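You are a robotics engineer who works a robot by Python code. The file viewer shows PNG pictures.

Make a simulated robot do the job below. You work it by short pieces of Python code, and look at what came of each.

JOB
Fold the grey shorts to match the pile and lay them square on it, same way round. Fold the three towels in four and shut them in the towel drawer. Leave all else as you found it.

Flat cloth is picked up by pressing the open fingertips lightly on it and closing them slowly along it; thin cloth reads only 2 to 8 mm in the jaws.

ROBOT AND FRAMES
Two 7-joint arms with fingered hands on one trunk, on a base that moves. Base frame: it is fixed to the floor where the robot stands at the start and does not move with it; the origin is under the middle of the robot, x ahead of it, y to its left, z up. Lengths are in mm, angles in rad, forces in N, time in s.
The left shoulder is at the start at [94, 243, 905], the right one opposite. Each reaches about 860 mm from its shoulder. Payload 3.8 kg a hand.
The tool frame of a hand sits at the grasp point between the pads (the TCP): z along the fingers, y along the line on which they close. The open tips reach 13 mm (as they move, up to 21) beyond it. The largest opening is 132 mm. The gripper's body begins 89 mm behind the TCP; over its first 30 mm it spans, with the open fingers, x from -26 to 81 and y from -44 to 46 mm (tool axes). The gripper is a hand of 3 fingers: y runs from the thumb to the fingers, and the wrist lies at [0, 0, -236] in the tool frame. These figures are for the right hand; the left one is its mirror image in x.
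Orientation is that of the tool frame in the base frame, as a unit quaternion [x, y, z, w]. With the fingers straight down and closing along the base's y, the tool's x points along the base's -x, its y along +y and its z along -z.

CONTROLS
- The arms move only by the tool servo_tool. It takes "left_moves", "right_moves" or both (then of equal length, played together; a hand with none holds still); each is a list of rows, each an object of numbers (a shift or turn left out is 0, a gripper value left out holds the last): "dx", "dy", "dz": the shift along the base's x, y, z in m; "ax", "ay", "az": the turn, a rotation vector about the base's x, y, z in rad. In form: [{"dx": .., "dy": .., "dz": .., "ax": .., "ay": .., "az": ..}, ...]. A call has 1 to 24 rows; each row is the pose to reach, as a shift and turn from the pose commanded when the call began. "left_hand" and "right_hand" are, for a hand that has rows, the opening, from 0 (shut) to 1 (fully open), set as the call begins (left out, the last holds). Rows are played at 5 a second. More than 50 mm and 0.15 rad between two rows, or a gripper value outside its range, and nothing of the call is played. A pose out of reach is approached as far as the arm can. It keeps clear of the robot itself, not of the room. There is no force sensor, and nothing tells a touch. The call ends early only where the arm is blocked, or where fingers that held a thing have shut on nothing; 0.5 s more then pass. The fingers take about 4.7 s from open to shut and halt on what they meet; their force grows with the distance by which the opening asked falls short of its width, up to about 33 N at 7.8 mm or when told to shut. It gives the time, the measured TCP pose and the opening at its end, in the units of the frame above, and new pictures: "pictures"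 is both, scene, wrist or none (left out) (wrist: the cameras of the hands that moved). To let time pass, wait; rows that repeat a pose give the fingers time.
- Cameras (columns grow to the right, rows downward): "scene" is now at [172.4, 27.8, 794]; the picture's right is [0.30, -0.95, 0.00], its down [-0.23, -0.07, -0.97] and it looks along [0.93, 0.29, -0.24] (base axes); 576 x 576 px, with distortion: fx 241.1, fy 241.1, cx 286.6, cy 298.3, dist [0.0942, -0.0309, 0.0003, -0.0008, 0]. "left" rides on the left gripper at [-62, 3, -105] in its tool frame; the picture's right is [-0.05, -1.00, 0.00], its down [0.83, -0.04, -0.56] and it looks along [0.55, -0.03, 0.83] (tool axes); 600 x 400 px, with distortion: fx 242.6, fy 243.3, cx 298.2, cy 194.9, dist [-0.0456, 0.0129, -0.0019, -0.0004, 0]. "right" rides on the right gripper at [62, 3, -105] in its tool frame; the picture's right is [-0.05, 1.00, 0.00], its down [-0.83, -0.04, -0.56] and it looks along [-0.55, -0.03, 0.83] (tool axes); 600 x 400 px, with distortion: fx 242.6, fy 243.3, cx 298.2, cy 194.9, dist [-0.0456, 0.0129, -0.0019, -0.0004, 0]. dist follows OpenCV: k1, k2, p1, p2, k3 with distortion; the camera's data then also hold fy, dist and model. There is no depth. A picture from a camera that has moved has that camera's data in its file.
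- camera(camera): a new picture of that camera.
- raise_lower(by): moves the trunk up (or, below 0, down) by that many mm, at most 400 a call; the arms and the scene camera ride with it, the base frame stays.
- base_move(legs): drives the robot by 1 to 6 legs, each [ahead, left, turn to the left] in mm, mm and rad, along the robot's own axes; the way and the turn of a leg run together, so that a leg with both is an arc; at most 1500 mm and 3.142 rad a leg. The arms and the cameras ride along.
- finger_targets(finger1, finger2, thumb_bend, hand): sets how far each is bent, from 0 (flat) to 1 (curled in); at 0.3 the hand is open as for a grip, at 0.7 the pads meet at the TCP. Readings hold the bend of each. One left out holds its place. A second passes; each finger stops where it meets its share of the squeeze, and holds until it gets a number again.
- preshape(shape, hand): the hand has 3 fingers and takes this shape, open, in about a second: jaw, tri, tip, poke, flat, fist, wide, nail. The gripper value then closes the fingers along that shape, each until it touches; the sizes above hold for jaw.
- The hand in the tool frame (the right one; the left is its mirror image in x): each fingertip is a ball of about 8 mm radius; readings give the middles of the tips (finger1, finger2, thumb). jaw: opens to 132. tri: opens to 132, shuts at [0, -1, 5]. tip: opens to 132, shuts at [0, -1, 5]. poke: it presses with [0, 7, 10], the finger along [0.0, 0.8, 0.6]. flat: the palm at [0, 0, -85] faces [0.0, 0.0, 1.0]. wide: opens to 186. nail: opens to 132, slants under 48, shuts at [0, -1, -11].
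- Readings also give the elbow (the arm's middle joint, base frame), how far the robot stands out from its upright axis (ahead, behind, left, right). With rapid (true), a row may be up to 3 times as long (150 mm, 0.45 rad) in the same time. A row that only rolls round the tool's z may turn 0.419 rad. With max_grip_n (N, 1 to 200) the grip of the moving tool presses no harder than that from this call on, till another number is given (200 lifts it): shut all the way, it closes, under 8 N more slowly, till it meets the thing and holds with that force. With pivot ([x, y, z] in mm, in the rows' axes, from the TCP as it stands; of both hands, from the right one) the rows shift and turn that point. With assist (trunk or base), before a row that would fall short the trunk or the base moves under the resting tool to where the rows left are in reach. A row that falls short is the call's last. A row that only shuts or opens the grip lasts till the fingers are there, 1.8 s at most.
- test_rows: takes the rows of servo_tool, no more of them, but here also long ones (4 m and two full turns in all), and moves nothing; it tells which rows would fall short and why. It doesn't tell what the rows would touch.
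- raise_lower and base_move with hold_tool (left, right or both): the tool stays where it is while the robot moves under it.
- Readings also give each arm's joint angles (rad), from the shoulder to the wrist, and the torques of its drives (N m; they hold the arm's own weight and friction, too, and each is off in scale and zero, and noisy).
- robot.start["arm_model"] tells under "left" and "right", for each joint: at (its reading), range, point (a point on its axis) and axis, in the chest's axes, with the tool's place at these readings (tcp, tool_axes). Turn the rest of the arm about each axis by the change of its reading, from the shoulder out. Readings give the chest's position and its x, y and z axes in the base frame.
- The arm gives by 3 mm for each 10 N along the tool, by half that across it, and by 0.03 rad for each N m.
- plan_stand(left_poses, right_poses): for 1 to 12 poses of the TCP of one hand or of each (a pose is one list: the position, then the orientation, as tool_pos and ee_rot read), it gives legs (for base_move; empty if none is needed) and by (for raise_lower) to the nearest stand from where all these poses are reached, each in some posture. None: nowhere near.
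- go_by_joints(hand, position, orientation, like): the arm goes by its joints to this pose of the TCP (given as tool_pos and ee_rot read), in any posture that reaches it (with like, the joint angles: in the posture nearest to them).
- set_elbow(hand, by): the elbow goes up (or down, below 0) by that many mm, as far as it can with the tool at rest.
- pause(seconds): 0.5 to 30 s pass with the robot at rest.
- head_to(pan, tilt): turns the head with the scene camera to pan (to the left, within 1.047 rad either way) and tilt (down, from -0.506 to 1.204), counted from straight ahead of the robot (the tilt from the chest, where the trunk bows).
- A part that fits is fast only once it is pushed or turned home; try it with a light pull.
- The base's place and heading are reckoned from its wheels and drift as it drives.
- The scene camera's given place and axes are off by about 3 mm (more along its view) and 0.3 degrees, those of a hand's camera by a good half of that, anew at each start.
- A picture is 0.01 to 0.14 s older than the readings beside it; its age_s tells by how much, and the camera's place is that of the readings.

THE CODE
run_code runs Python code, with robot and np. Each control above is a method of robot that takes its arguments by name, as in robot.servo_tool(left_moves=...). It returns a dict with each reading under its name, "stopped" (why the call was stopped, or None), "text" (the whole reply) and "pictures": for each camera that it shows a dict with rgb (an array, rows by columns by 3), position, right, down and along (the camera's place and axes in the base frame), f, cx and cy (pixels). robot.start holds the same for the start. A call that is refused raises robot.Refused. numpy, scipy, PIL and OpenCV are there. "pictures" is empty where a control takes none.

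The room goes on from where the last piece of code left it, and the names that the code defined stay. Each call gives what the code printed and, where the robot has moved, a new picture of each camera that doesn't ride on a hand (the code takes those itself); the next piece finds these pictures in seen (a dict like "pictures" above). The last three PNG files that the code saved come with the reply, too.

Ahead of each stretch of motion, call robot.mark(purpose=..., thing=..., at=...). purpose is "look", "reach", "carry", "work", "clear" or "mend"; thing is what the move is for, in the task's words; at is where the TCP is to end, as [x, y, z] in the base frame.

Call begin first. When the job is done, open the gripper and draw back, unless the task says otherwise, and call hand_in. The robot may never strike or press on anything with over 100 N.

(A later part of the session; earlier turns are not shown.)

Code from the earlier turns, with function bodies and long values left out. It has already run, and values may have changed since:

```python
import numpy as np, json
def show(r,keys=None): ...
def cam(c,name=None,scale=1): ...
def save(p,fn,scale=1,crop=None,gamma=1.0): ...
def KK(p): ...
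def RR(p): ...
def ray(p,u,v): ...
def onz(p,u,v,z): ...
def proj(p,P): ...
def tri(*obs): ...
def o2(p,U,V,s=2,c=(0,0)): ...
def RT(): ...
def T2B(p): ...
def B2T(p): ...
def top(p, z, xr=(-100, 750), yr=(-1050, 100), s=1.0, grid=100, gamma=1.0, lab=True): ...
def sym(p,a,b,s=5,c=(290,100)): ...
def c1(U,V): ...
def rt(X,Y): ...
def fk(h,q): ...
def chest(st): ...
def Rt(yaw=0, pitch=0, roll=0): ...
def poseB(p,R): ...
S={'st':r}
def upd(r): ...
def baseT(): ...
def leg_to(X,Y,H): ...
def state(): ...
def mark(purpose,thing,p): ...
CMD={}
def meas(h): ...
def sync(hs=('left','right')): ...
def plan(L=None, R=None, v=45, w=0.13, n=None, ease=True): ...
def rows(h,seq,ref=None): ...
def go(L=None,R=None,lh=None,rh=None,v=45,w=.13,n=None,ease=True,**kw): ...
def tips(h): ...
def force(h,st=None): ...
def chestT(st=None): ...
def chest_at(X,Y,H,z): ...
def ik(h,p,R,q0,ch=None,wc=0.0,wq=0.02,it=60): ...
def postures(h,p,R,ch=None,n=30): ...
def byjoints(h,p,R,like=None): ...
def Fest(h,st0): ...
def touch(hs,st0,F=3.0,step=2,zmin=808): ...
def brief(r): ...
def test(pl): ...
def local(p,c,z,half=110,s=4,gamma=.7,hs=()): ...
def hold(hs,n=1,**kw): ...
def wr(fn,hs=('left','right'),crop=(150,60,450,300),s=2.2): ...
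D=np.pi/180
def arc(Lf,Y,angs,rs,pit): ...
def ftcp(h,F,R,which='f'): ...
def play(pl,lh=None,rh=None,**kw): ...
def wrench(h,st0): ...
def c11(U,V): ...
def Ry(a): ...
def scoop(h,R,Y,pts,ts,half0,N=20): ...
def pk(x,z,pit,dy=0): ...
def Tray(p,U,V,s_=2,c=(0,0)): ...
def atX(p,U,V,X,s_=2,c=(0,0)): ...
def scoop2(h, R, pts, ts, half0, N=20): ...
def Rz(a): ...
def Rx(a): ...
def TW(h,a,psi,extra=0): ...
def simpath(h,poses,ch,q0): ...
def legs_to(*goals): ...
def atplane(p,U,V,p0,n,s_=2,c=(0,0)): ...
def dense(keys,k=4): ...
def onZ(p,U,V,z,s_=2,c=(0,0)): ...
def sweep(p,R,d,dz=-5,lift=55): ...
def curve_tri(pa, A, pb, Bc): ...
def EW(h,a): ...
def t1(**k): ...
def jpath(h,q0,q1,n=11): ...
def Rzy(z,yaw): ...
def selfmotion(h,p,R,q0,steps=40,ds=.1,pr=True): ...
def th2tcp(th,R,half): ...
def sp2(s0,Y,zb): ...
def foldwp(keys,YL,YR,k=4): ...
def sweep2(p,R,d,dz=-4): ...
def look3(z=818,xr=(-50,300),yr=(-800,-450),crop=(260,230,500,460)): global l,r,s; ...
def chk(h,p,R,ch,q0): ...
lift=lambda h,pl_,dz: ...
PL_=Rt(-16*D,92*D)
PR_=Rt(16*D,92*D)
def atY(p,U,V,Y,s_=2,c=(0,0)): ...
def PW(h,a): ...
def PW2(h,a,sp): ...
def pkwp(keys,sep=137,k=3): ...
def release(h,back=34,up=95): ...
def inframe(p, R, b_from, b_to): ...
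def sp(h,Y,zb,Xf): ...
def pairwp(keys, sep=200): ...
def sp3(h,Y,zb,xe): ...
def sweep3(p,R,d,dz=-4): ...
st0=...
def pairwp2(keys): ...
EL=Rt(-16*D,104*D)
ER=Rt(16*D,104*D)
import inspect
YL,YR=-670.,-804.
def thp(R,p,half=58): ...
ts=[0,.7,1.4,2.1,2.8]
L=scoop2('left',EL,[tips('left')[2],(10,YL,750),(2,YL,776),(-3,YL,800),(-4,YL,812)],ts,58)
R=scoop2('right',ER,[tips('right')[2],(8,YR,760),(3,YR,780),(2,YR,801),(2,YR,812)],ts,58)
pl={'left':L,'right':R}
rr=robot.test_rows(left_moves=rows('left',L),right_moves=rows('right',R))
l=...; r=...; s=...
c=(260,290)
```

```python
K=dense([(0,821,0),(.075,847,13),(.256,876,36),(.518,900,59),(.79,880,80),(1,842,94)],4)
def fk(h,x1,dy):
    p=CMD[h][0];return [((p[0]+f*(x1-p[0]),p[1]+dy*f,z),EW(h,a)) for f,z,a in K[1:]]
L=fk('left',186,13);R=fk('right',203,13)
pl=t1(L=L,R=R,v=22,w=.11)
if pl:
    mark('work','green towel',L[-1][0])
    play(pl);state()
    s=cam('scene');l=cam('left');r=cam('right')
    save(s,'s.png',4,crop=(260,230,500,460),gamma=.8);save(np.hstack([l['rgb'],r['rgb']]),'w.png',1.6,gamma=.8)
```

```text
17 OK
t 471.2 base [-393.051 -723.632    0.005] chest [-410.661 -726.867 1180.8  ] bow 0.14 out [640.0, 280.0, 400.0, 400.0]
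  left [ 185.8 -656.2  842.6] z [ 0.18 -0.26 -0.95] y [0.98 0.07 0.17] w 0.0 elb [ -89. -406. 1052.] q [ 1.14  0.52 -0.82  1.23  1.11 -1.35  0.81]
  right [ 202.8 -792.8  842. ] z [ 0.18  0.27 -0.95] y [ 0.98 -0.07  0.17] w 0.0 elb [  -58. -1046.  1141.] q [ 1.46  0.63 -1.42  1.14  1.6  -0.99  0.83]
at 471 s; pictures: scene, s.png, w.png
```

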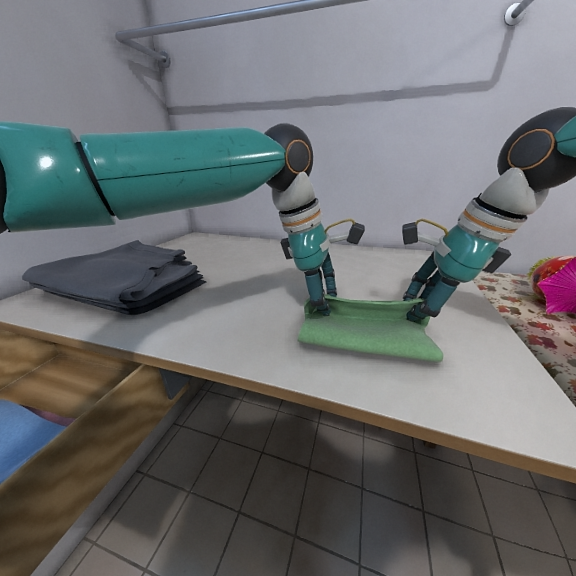

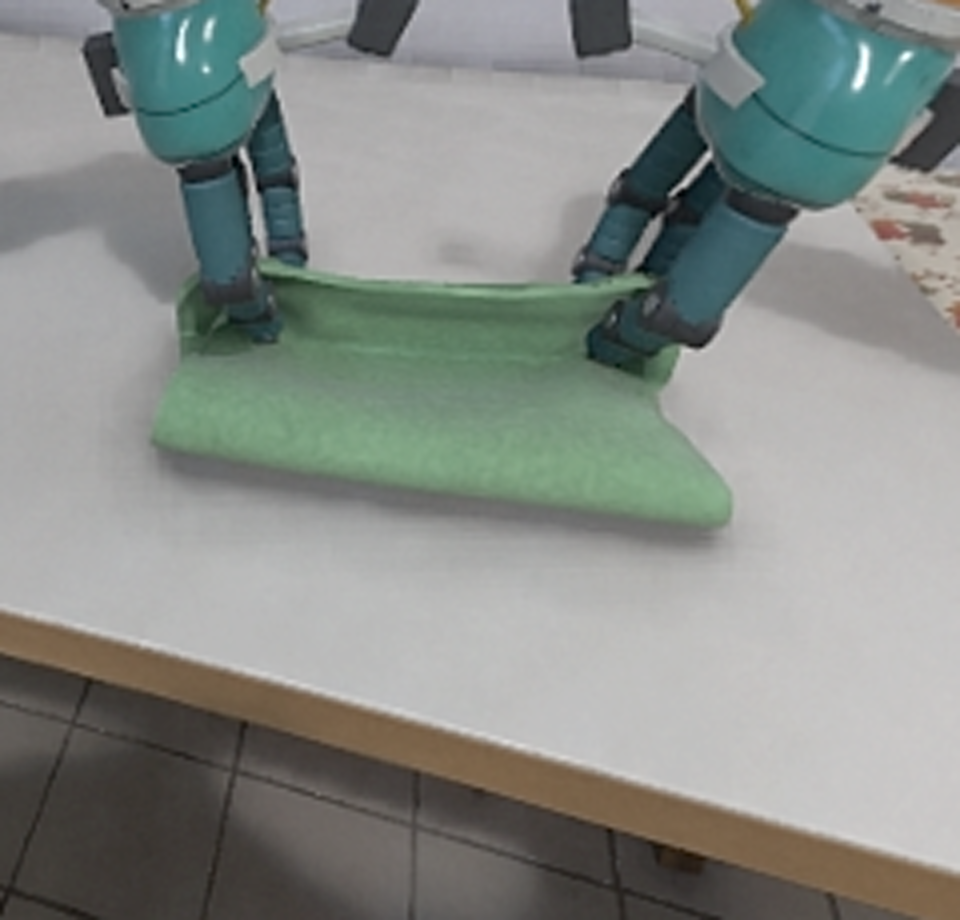

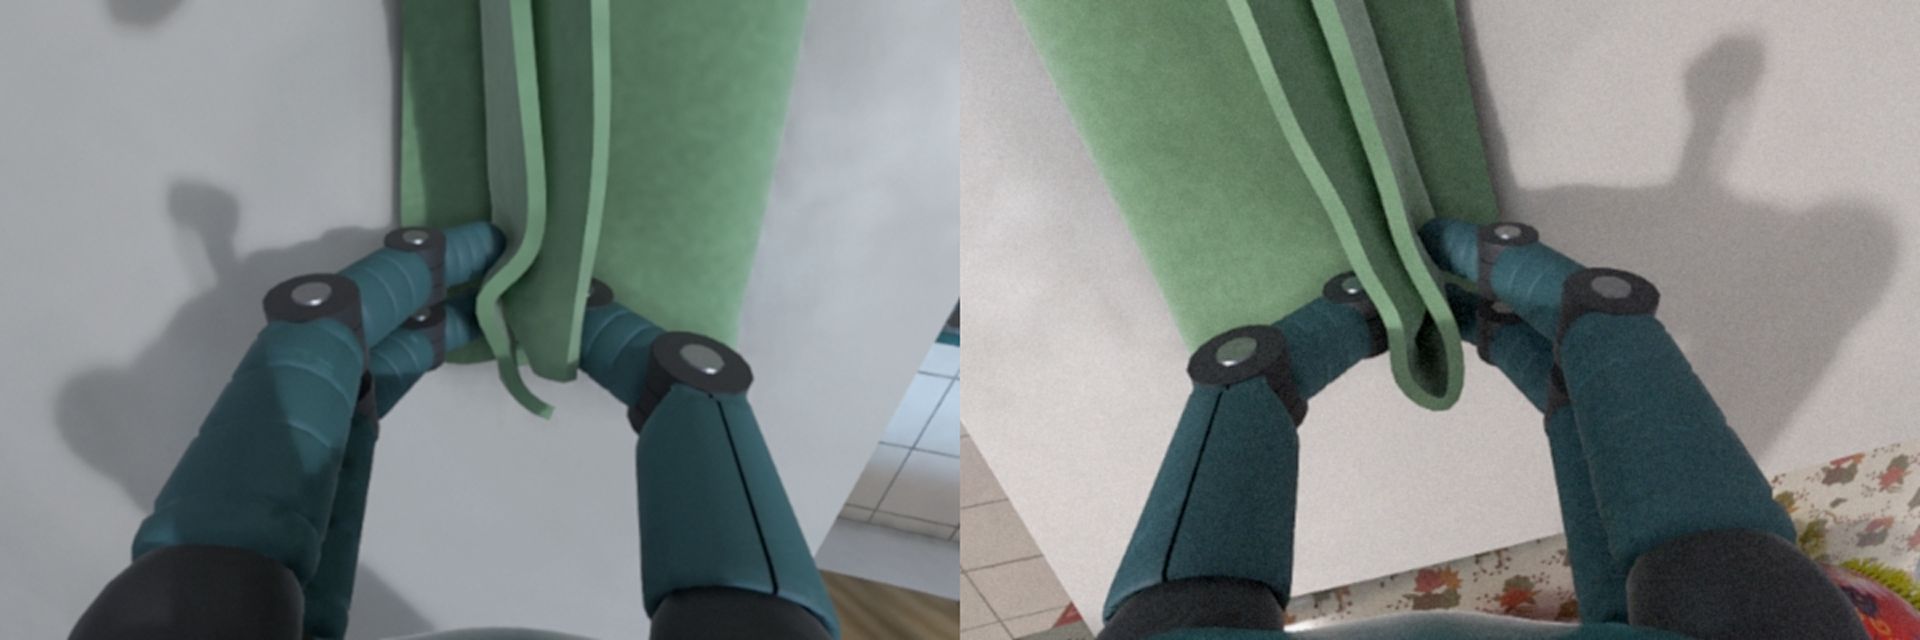

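```python
print([np.round(onZ(l,U,V,810,1.6)) for U,V in [(402,10),(402,200),(445,360),(805,10),(738,340)]])
print([np.round(onZ(r,U-960,V,810,1.6)) for U,V in [(1455,10),(1497,210),(1018,10),(1190,340)]])
L=sweep3(*CMD['left'],(1,0,0),dz=-2);R=sweep3(*CMD['right'],(1,0,0),dz=-2)
rr=robot.test_rows(left_moves=rows('left',L),right_moves=rows('right',R));print('every row' in rr['text'])
if 'every row' in rr['text']:
    mark('work','green towel',L[-1][0])
    play({'left':L,'right':R},lh=.3,rh=.3);state()
    look3(818,(50,330),(-880,-560))
```

```text
[array([ 229., -741.,  810.]), array([ 224., -678.,  810.]), array([ 201., -614.,  810.]), array([ 102., -750.,  810.]), array([  89., -644.,  810.])]
[array([ 224., -707.,  810.]), array([ 234., -774.,  810.]), array([  92., -698.,  810.]), array([ 110., -806.,  810.])]
True
t 473.8 base [-392.957 -723.6      0.005] chest [-410.185 -727.019 1180.8  ] bow 0.14 out [710.0, 280.0, 360.0, 340.0]
  left [ 237.6 -655.5  878. ] z [ 0.18 -0.26 -0.95] y [0.98 0.07 0.16] w 40.3 elb [ -66. -447. 1089.] q [ 1.3   0.43 -0.78  0.92  1.16 -1.37  0.63]
  right [ 254.3 -794.2  877.7] z [ 0.18  0.26 -0.95] y [ 0.98 -0.07  0.17] w 40.1 elb [ -48. -996. 1148.] q [ 1.52  0.49 -1.32  0.78  1.67 -1.12  0.6 ]
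at 474 s; pictures: scene, s.png, w.png, t.png
```

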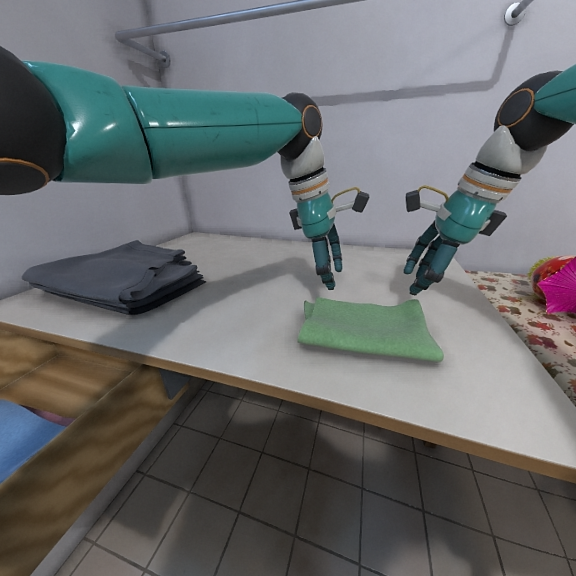

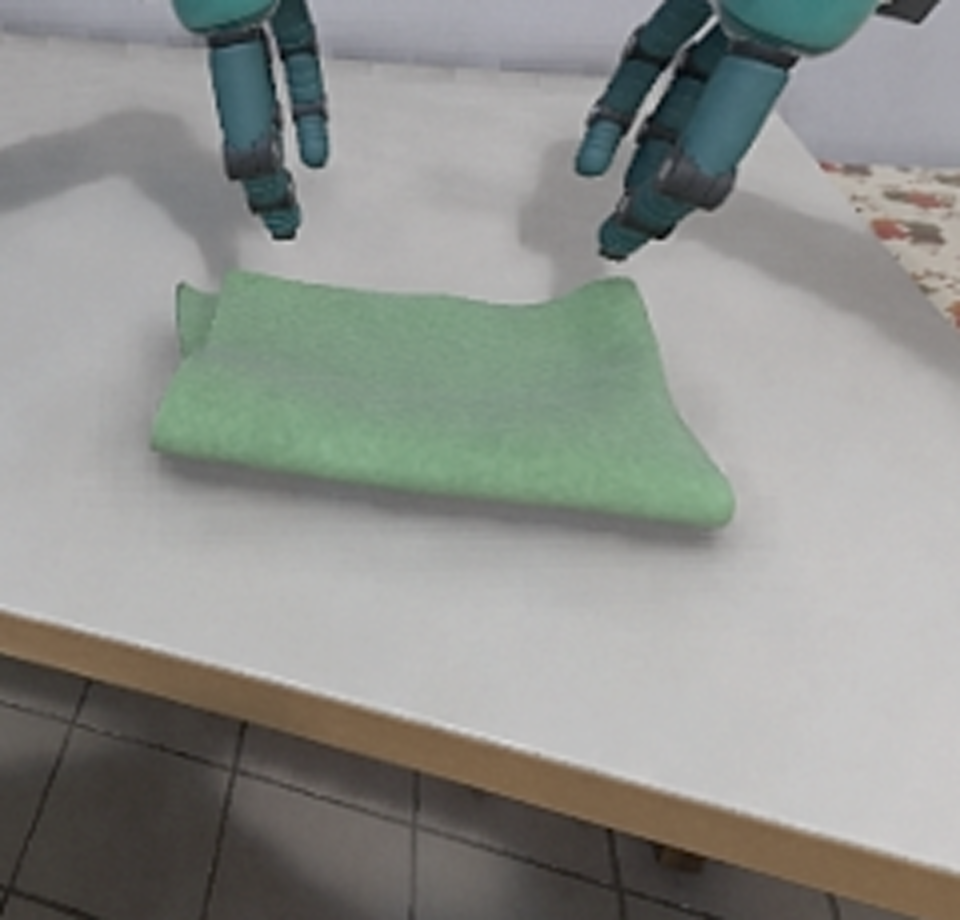

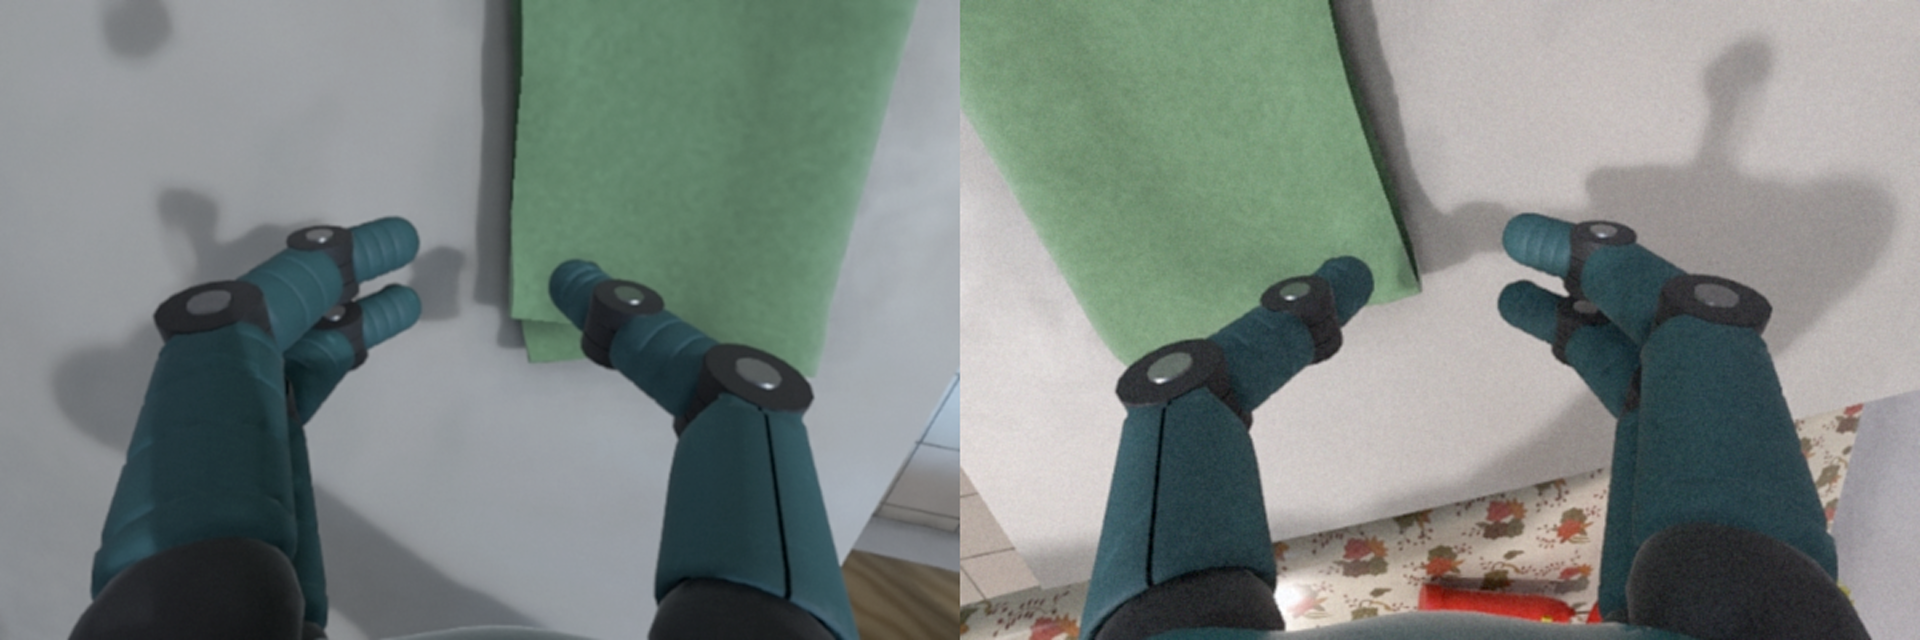

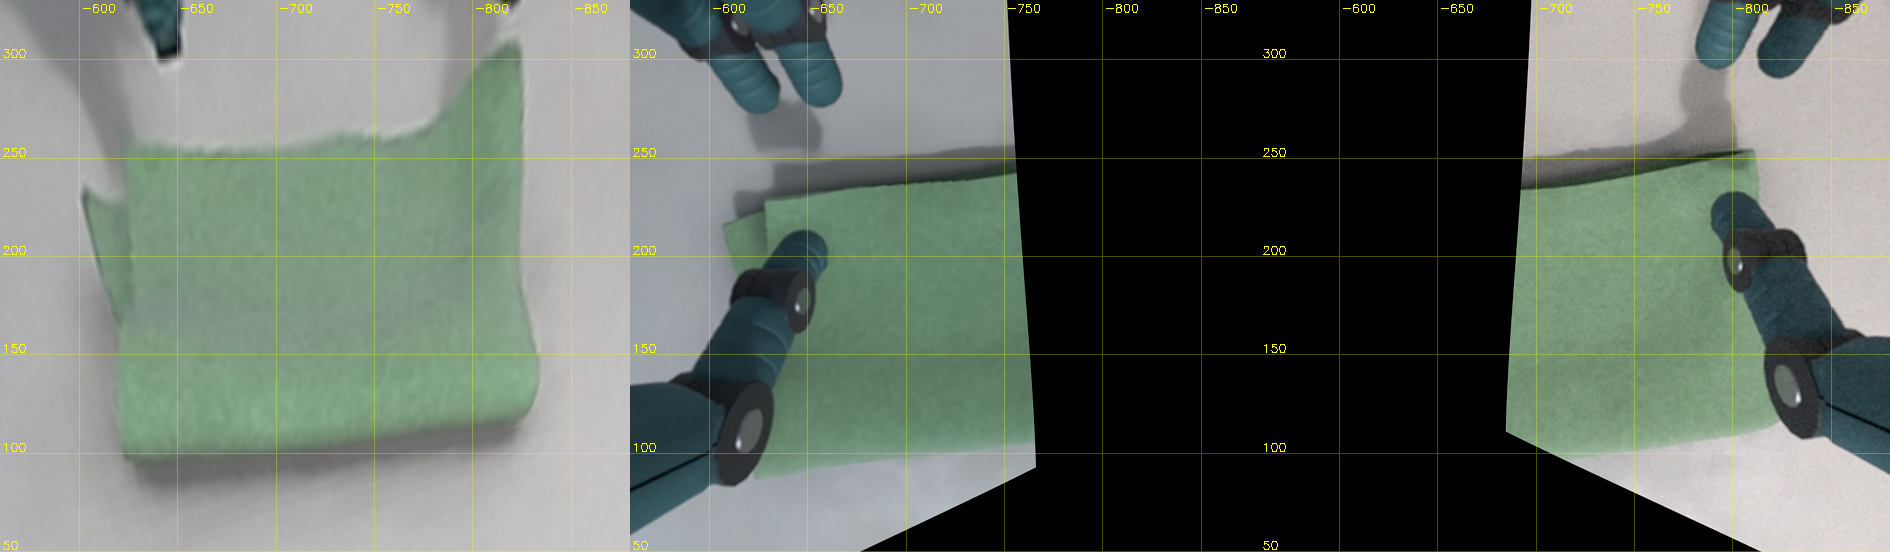

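```python
EL=Rt(-16*D,115*D);ER=Rt(16*D,115*D)
L=[((200,-657,874),EW('left',110)),((175,-657,856),EW('left',114)),((174,-657,842),EW('left',114))]
R=[((215,-789,874),EW('right',110)),((189,-787,856),EW('right',114)),((188,-787,842),EW('right',114))]
pl=t1(L=L,R=R,v=25)
if pl:
    mark('reach','green towel',(174,-657,827))
    play(pl);st0=dict(S['st'])
    pl=plan(L=[((174,-657,828),None)],R=[((188,-787,828),None)],v=7)
    play(pl)
    print(Fest('left',st0),Fest('right',st0));state();print(tips('left'),tips('right'))
    look3(818,(50,330),(-880,-560))
```

```text
5 OK
Traceback (most recent call last):
  File "code161", line 10, in <module>
    print(Fest('left',st0),Fest('right',st0));state();print(tips('left'),tips('right'))
          ~~~~^^^^^^^^^^^^
  File "code18", line 3, in Fest
    J,t=force(h); t0=np.array(st0[h+'_joint torques'])
        ~~~~~^^^
  File "code13", line 57, in force
    st=st or S['st']; c,Rc=chest(st); p,R,pts,axs=fk(h,st[h+'_joint angles'])
                                                  ~~^^^^^^^^^^^^^^^^^^^^^^^^^
TypeError: fk() missing 1 required positional argument: 'dy'
at 476 s; pictures: scene
```

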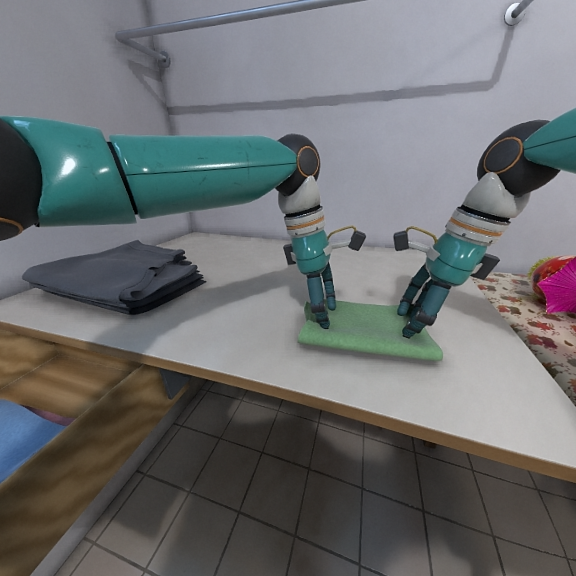

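```python
import linecache
src=inspect.findsource(force)[0]
txt=''.join(src);i=txt.find('def fk');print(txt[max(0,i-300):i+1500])
```

```text
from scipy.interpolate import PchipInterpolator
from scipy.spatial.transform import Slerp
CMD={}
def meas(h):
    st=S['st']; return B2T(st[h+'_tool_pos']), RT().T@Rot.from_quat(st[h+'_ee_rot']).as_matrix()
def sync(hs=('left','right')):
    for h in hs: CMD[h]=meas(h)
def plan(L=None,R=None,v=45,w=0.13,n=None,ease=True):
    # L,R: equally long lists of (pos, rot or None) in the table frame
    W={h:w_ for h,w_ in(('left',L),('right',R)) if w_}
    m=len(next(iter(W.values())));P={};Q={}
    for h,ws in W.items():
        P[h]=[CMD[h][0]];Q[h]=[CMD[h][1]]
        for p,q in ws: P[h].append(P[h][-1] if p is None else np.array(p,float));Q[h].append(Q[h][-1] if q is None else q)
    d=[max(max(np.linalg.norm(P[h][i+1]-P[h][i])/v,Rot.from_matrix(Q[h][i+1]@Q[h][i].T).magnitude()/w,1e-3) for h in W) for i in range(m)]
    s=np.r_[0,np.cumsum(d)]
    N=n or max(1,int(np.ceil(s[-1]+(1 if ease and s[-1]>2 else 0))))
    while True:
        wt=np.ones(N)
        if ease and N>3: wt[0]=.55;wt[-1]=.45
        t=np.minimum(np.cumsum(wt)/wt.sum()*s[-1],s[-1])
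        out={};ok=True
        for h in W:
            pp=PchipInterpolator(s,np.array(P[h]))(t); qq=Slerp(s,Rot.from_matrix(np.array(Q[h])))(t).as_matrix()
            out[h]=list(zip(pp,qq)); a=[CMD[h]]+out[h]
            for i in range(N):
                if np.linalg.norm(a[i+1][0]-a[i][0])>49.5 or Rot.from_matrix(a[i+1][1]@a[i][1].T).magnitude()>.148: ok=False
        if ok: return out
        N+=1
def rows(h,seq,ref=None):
at 476 s; pictures: none, as the robot has not moved
```

```python
t=''.join(linecache.cache['code10'][2]);i=t.find('def fk(');j=t.find('ST=r',i);exec(t[i:j])
print(Fest('left',st0),Fest('right',st0));state();print(tips('left'),tips('right'))
look3(818,(50,330),(-880,-560))
```

```text
[ 1.527 -0.707  2.069] [1.284 0.507 0.751]
t 476.1 base [-392.957 -723.6      0.005] chest [-410.407 -726.99  1180.5  ] bow 0.14 out [650.0, 280.0, 380.0, 370.0]
  left [ 173.4 -657.1  829. ] z [ 0.03 -0.25 -0.97] y [0.99 0.12 0.01] w 40.3 elb [ -81. -429. 1057.] q [ 1.19  0.46 -0.82  1.08  1.19 -1.44  0.8 ]
  right [ 187.3 -787.8  828.3] z [ 0.04  0.25 -0.97] y [ 0.99 -0.12  0.01] w 40.5 elb [  -54. -1019.  1130.] q [ 1.45  0.54 -1.39  0.98  1.7  -1.14  0.8 ]
[[ 203.092 -666.868  826.877]
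 [ 199.436 -643.449  821.811]
 [ 145.036 -661.238  824.691]] [[ 216.405 -778.245  825.996]
 [ 213.821 -801.521  820.699]
 [ 158.637 -783.328  823.946]]
at 476 s; pictures: s.png, w.png, t.png
```

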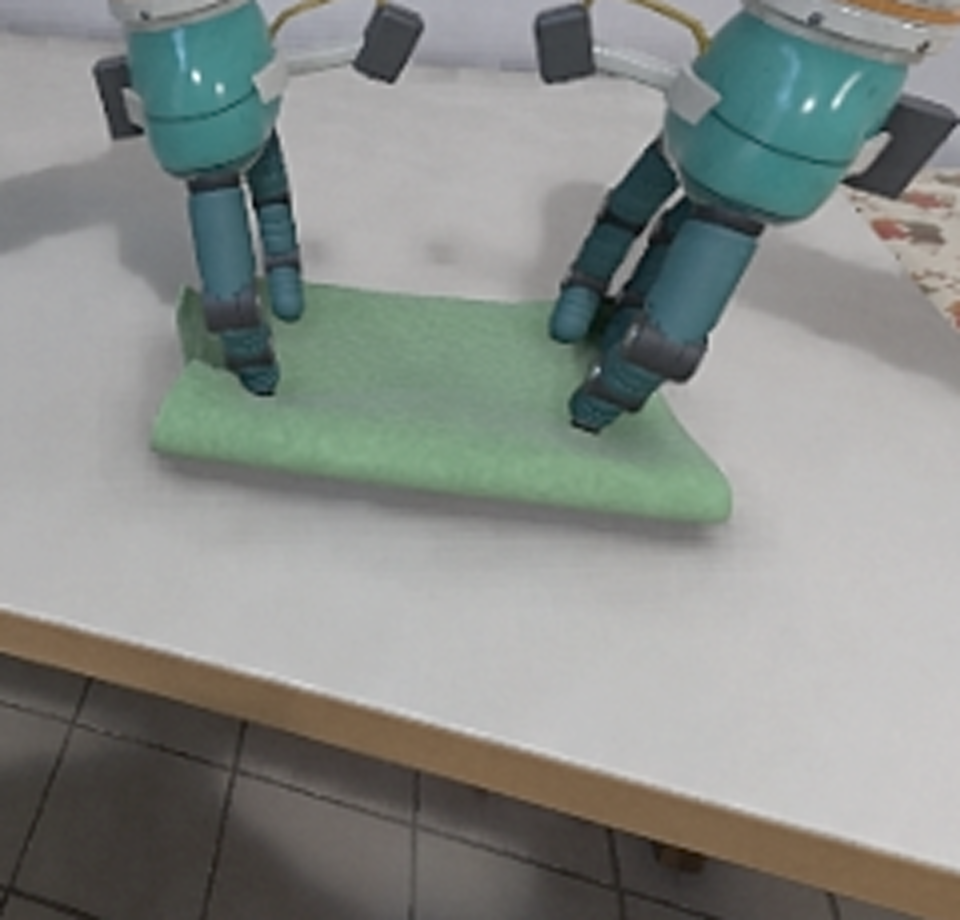

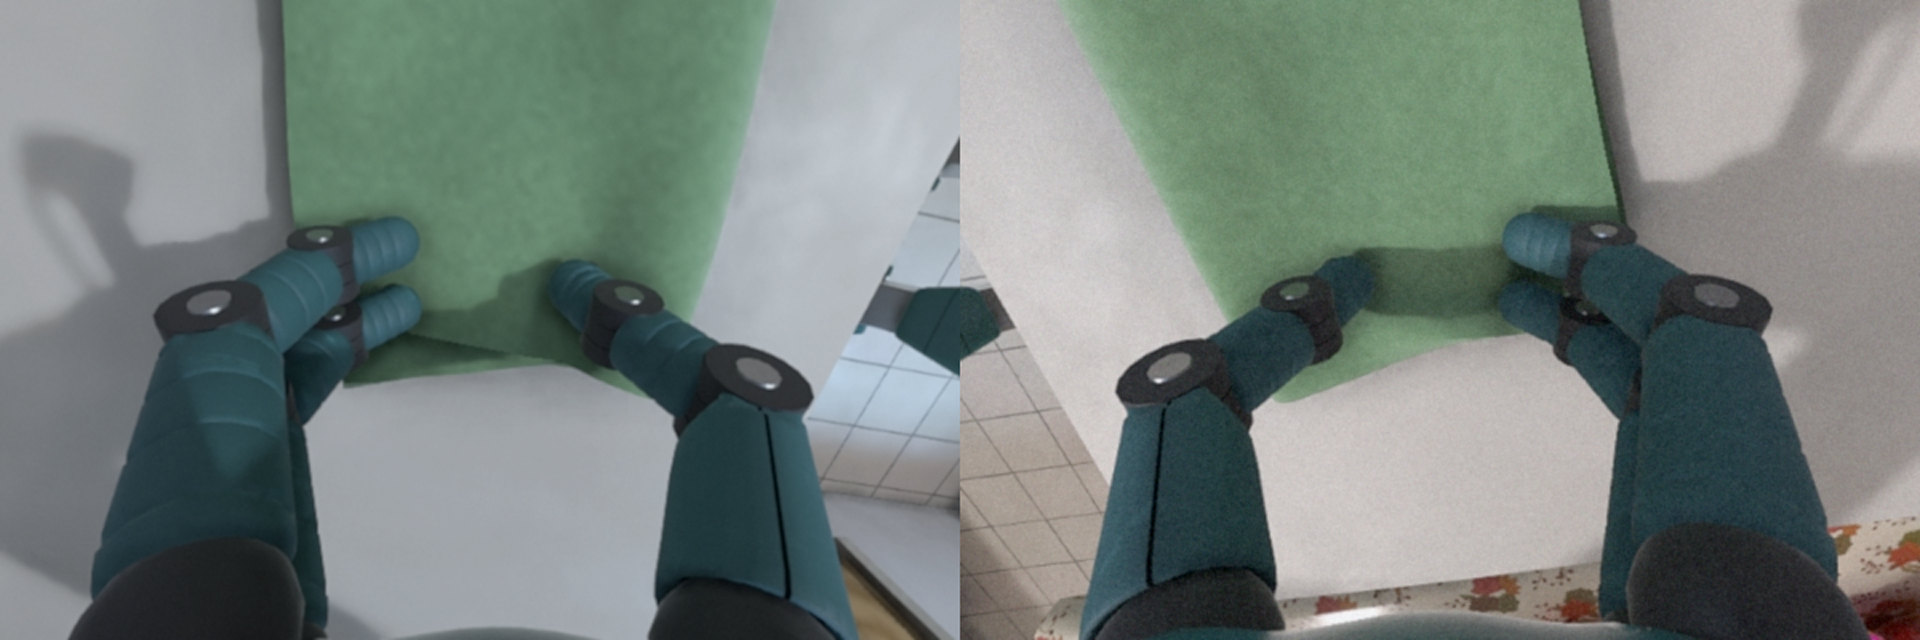

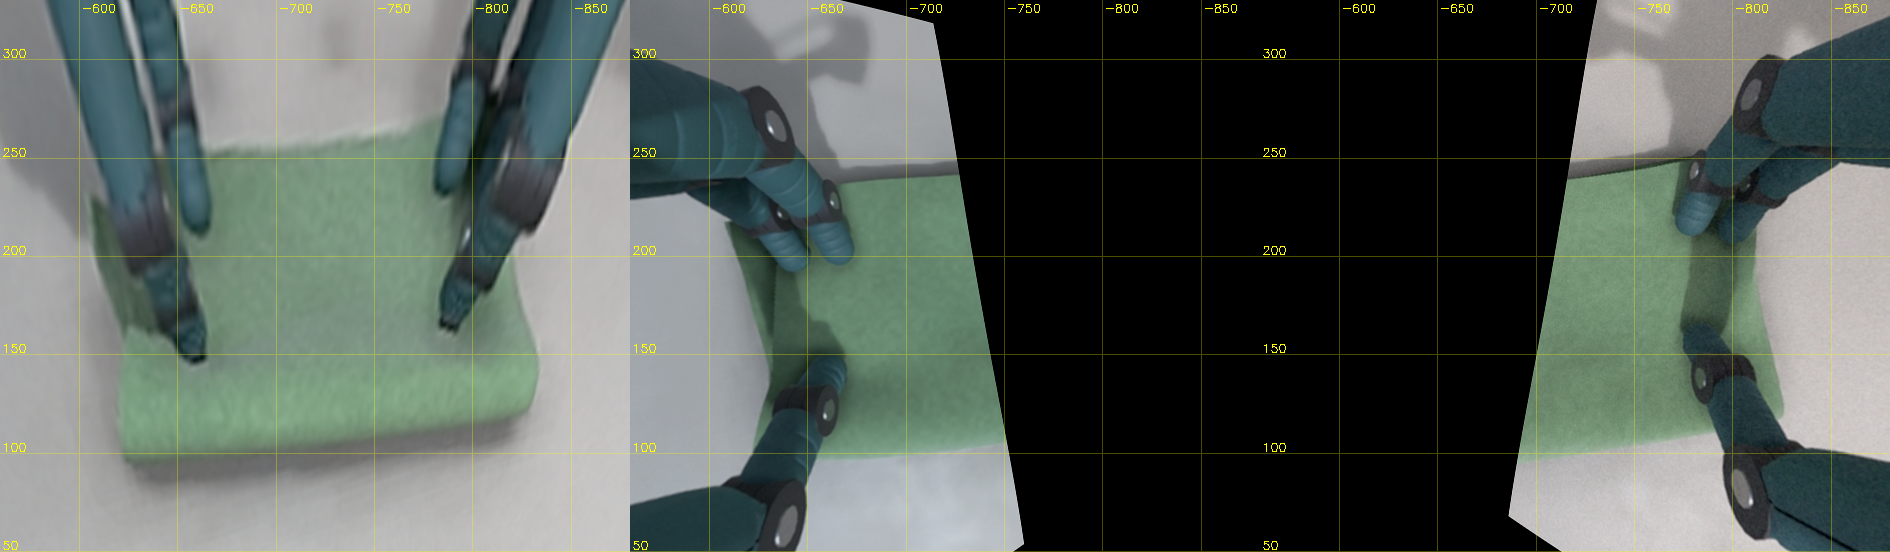

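```python
L=[((173,-657,825.5),None),((150,-657,825.5),None),((62,-657,825.5),None)]
R=[((187,-787,825),None),((161,-787,825),None),((62,-788,825),None)]
pl=t1(L=L,R=R,v=17)
if pl:
    mark('carry','green towel',L[-1][0])
    play(pl);state();print(Fest('left',st0),Fest('right',st0))
    look3(818,(-60,220),(-880,-560),crop=(260,280,500,510))
```

```text
9 OK
t 478.5 base [-392.957 -723.6      0.005] chest [-410.534 -726.928 1180.7  ] bow 0.14 out [530.0, 280.0, 440.0, 450.0]
  left [  62.3 -658.   827.5] z [ 0.04 -0.25 -0.97] y [0.99 0.12 0.01] w 38.9 elb [-124. -361. 1022.] q [ 0.98  0.62 -0.84  1.67  1.13 -1.5   1.14]
  right [  63.1 -788.3  827.2] z [ 0.03  0.25 -0.97] y [ 0.99 -0.12  0.01] w 40.1 elb [  -77. -1100.  1147.] q [ 1.42  0.8  -1.48  1.68  1.49 -1.02  1.28]
[ 3.18  -1.589  7.34 ] [4.898 1.479 4.709]
at 479 s; pictures: scene, s.png, w.png, t.png
```

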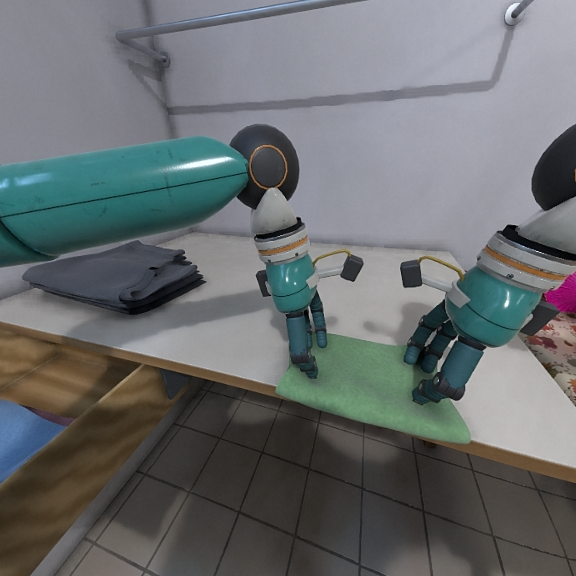

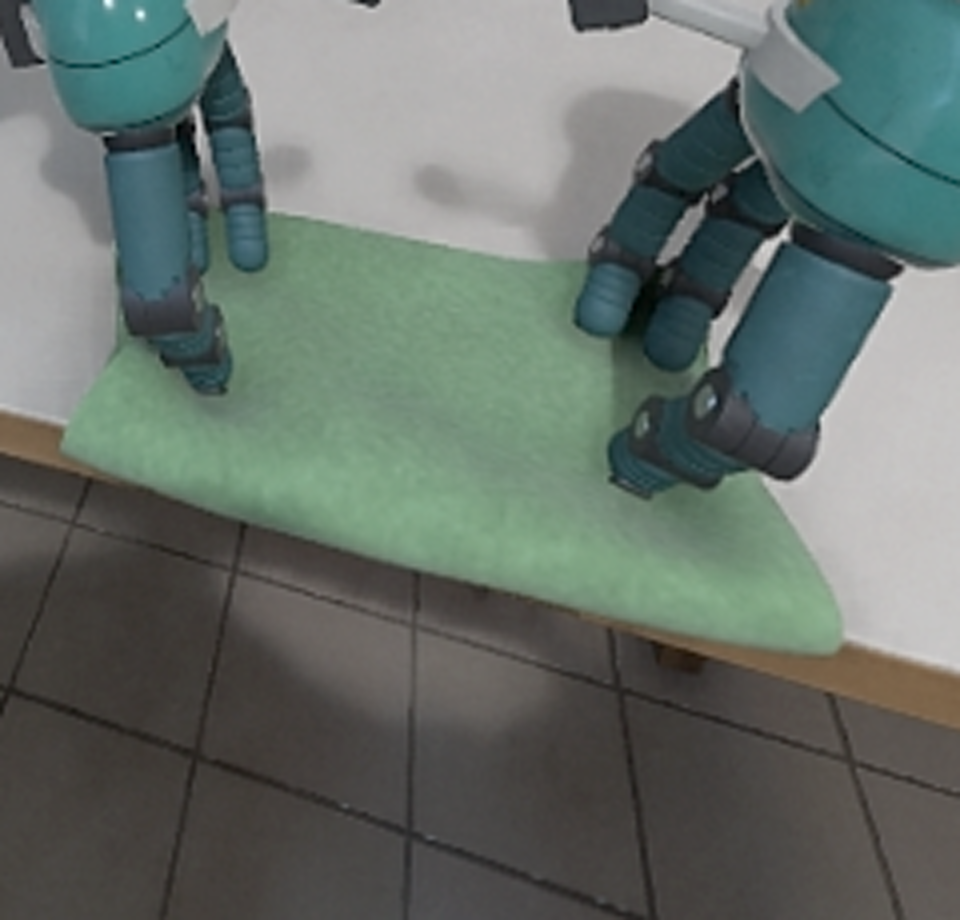

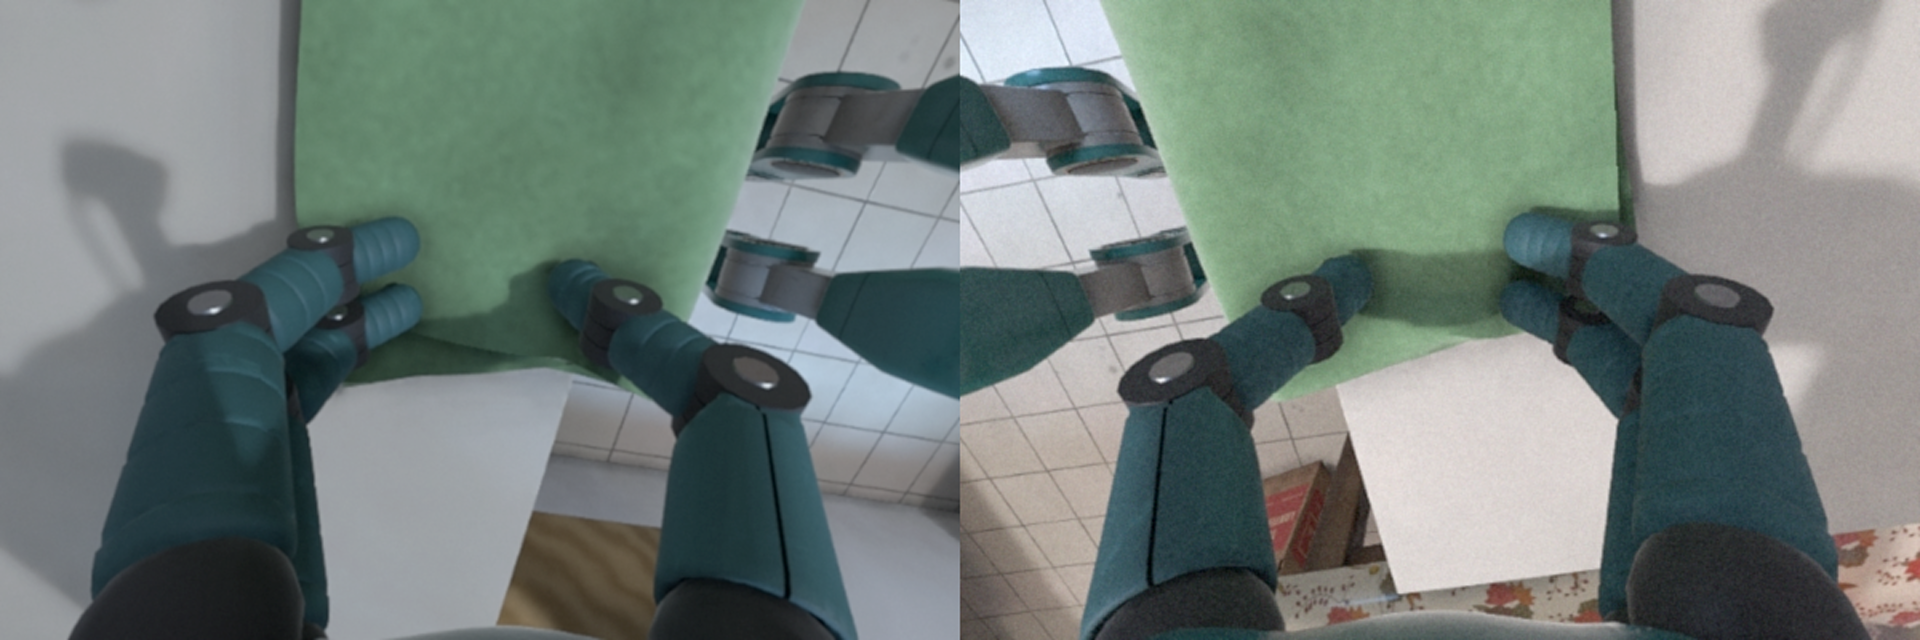

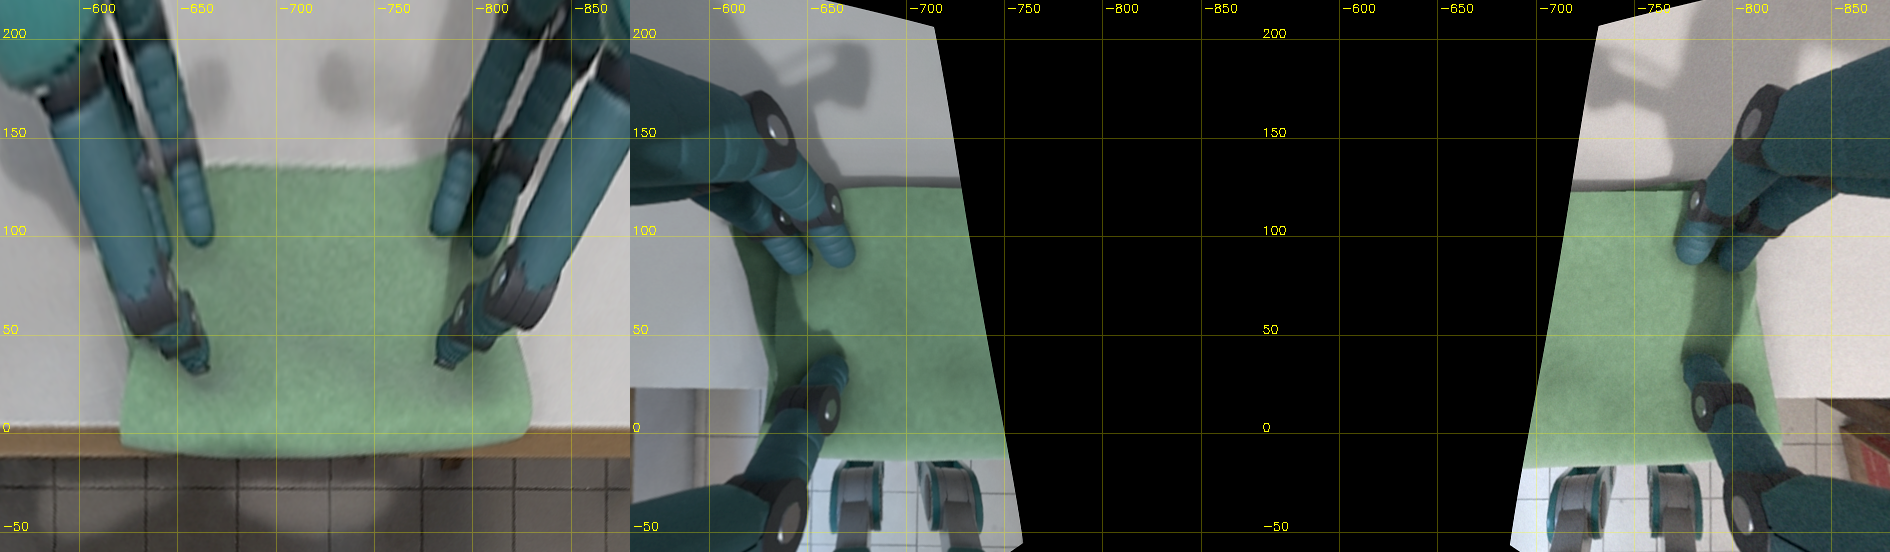

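```python
YL,YR=-655.5,-792.5
def sw(h,Y): return [((62,CMD[h][0][1],849),None),((15,Y,875),PW(h,78)),((-48,Y,851),PW(h,42)),((-72,Y,808),PW(h,0))]
L=sw('left',YL);R=sw('right',YR)
pl=t1(L=L,R=R,v=35,w=.125)
if pl:
    mark('reach','green towel',(5,YL,806))
    p1={h:s_[:2] for h,s_ in pl.items()};print([np.round(x[0]) for x in pl['left'][:4]])
    play(pl,lh=.55,rh=.55);state()
    s=cam('scene');l=cam('left');r=cam('right')
    save(s,'s.png',4,crop=(260,280,500,510),gamma=.8);save(np.hstack([l['rgb'],r['rgb']]),'w.png',1.6,gamma=.8)
```

```text
15 OK
[array([  62., -657.,  845.]), array([  49., -656.,  864.]), array([  22., -656.,  874.]), array([   4., -656.,  874.])]
t 482.1 base [-392.957 -723.6      0.005] chest [-410.534 -726.928 1180.8  ] bow 0.14 out [340.0, 280.0, 480.0, 450.0]
  left [ -72.7 -655.9  808.2] z [ 0.96 -0.27  0.04] y [-0.04  0.01  1.  ] w 73.5 elb [-320. -315.  910.] q [ 0.33  0.66 -1.48  1.93 -1.46 -1.28  1.88]
  right [ -72.3 -793.2  808.3] z [0.96 0.27 0.04] y [-0.04 -0.01  1.  ] w 73.3 elb [ -206. -1104.   941.] q [ 0.72  0.59 -1.94  1.92 -1.22 -1.7   1.97]
at 482 s; pictures: scene, s.png, w.png
```

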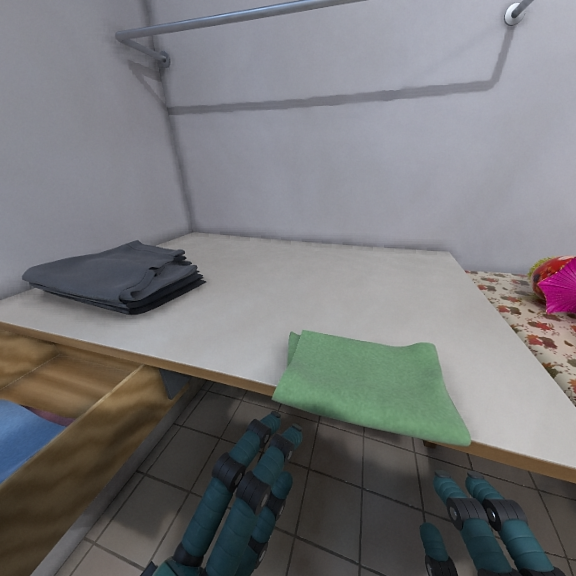

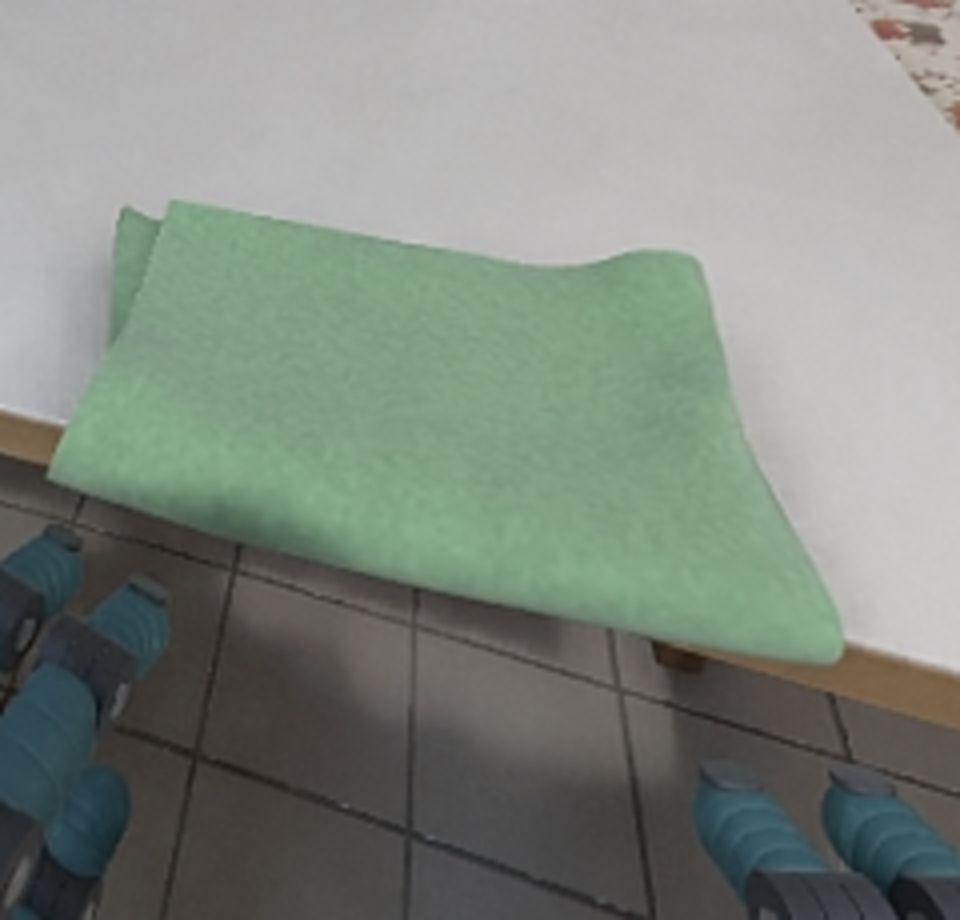

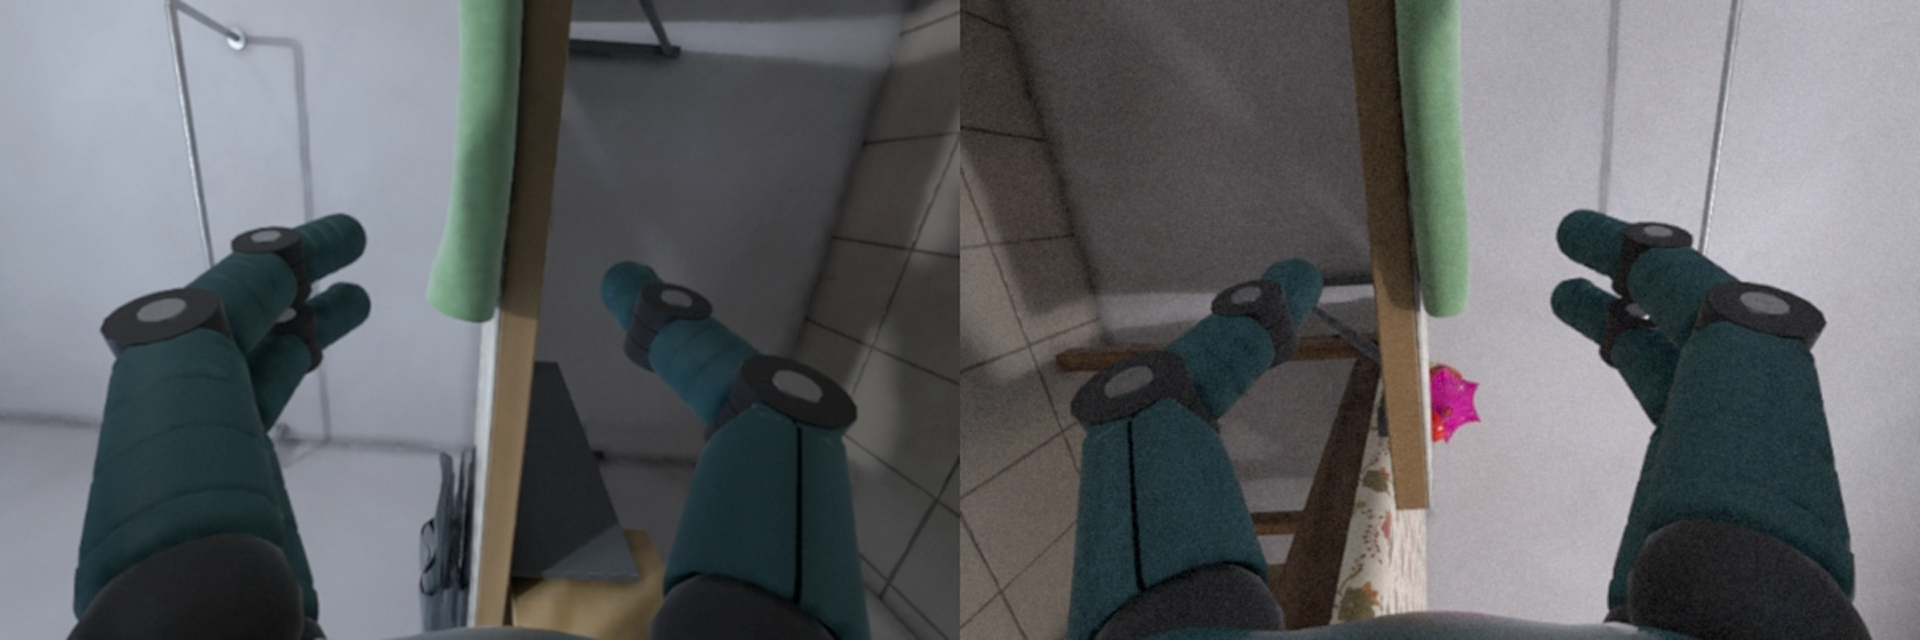

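```python
c=(260,280)
X,e=tri(o2(l,480,320,1.6),o2(s,50,475,4,c));print(B2T(X),e)
X,e=tri(o2(r,1445-960,315,1.6),o2(s,835,655,4,c));print(B2T(X),e)
print(onZ(s,30,420,797,4,c),onZ(s,900,660,797,4,c))
print(tips('left'),tips('right'))
```

```text
[  -4.841 -620.447  805.984] [array([-0.3,  2.8]), array([1.8, 0. ])]
[   3.714 -827.943  811.891] [array([0.2, 0.7]), array([-0.8, -0.3])]
[  20.087 -600.98   797.   ] [  19.758 -851.915  797.   ]
[[ -72.244 -668.128  852.457]
 [ -66.243 -644.885  853.067]
 [ -67.569 -657.694  762.17 ]] [[ -71.931 -780.691  851.675]
 [ -66.682 -804.772  852.536]
 [ -66.085 -791.482  762.521]]
at 482 s; pictures: none, as the robot has not moved
```

```python
L=[((4.5,YL,806),PL_)];R=[((5,YR,807),PR_)]
pl=t1(L=L,R=R,v=20)
if pl:
    for h in pl: pl[h]=pl[h]+[pl[h][-1]]*10
    mark('reach','green towel',L[-1][0])
    print(len(pl['left']),[np.round(x[0][0]) for x in pl['left'][:6]])
    play(pl,lh=0,rh=0);state();print(tips('left'),tips('right'))
    s=cam('scene');l=cam('left');r=cam('right')
    save(s,'s.png',4,crop=(260,280,500,510),gamma=.8);save(np.hstack([l['rgb'],r['rgb']]),'w.png',1.6,gamma=.8)
```

```text
5 OK
15 [np.float64(-61.0), np.float64(-42.0), np.float64(-23.0), np.float64(-4.0), np.float64(4.0), np.float64(4.0)]
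t 485.6 base [-392.957 -723.6      0.005] chest [-411.356 -727.001 1180.9  ] bow 0.14 out [420.0, 280.0, 470.0, 450.0]
  left [   3.1 -656.1  806.8] z [ 0.96 -0.27  0.03] y [-0.03  0.01  1.  ] w 16.6 elb [-277. -323.  919.] q [ 0.46  0.65 -1.4   1.83 -1.33 -1.18  1.93]
  right [   2.2 -793.2  807.2] z [0.96 0.28 0.03] y [-0.03 -0.01  1.  ] w 16.6 elb [ -176. -1103.   965.] q [ 0.83  0.62 -1.85  1.83 -1.1  -1.56  2.08]
[[   4.764 -669.469  810.622]
 [  11.56  -645.645  817.323]
 [   9.522 -657.487  778.697]] [[   3.089 -780.832  810.681]
 [   9.581 -803.012  814.019]
 [   7.978 -790.983  778.794]]
at 486 s; pictures: scene, s.png, w.png
```

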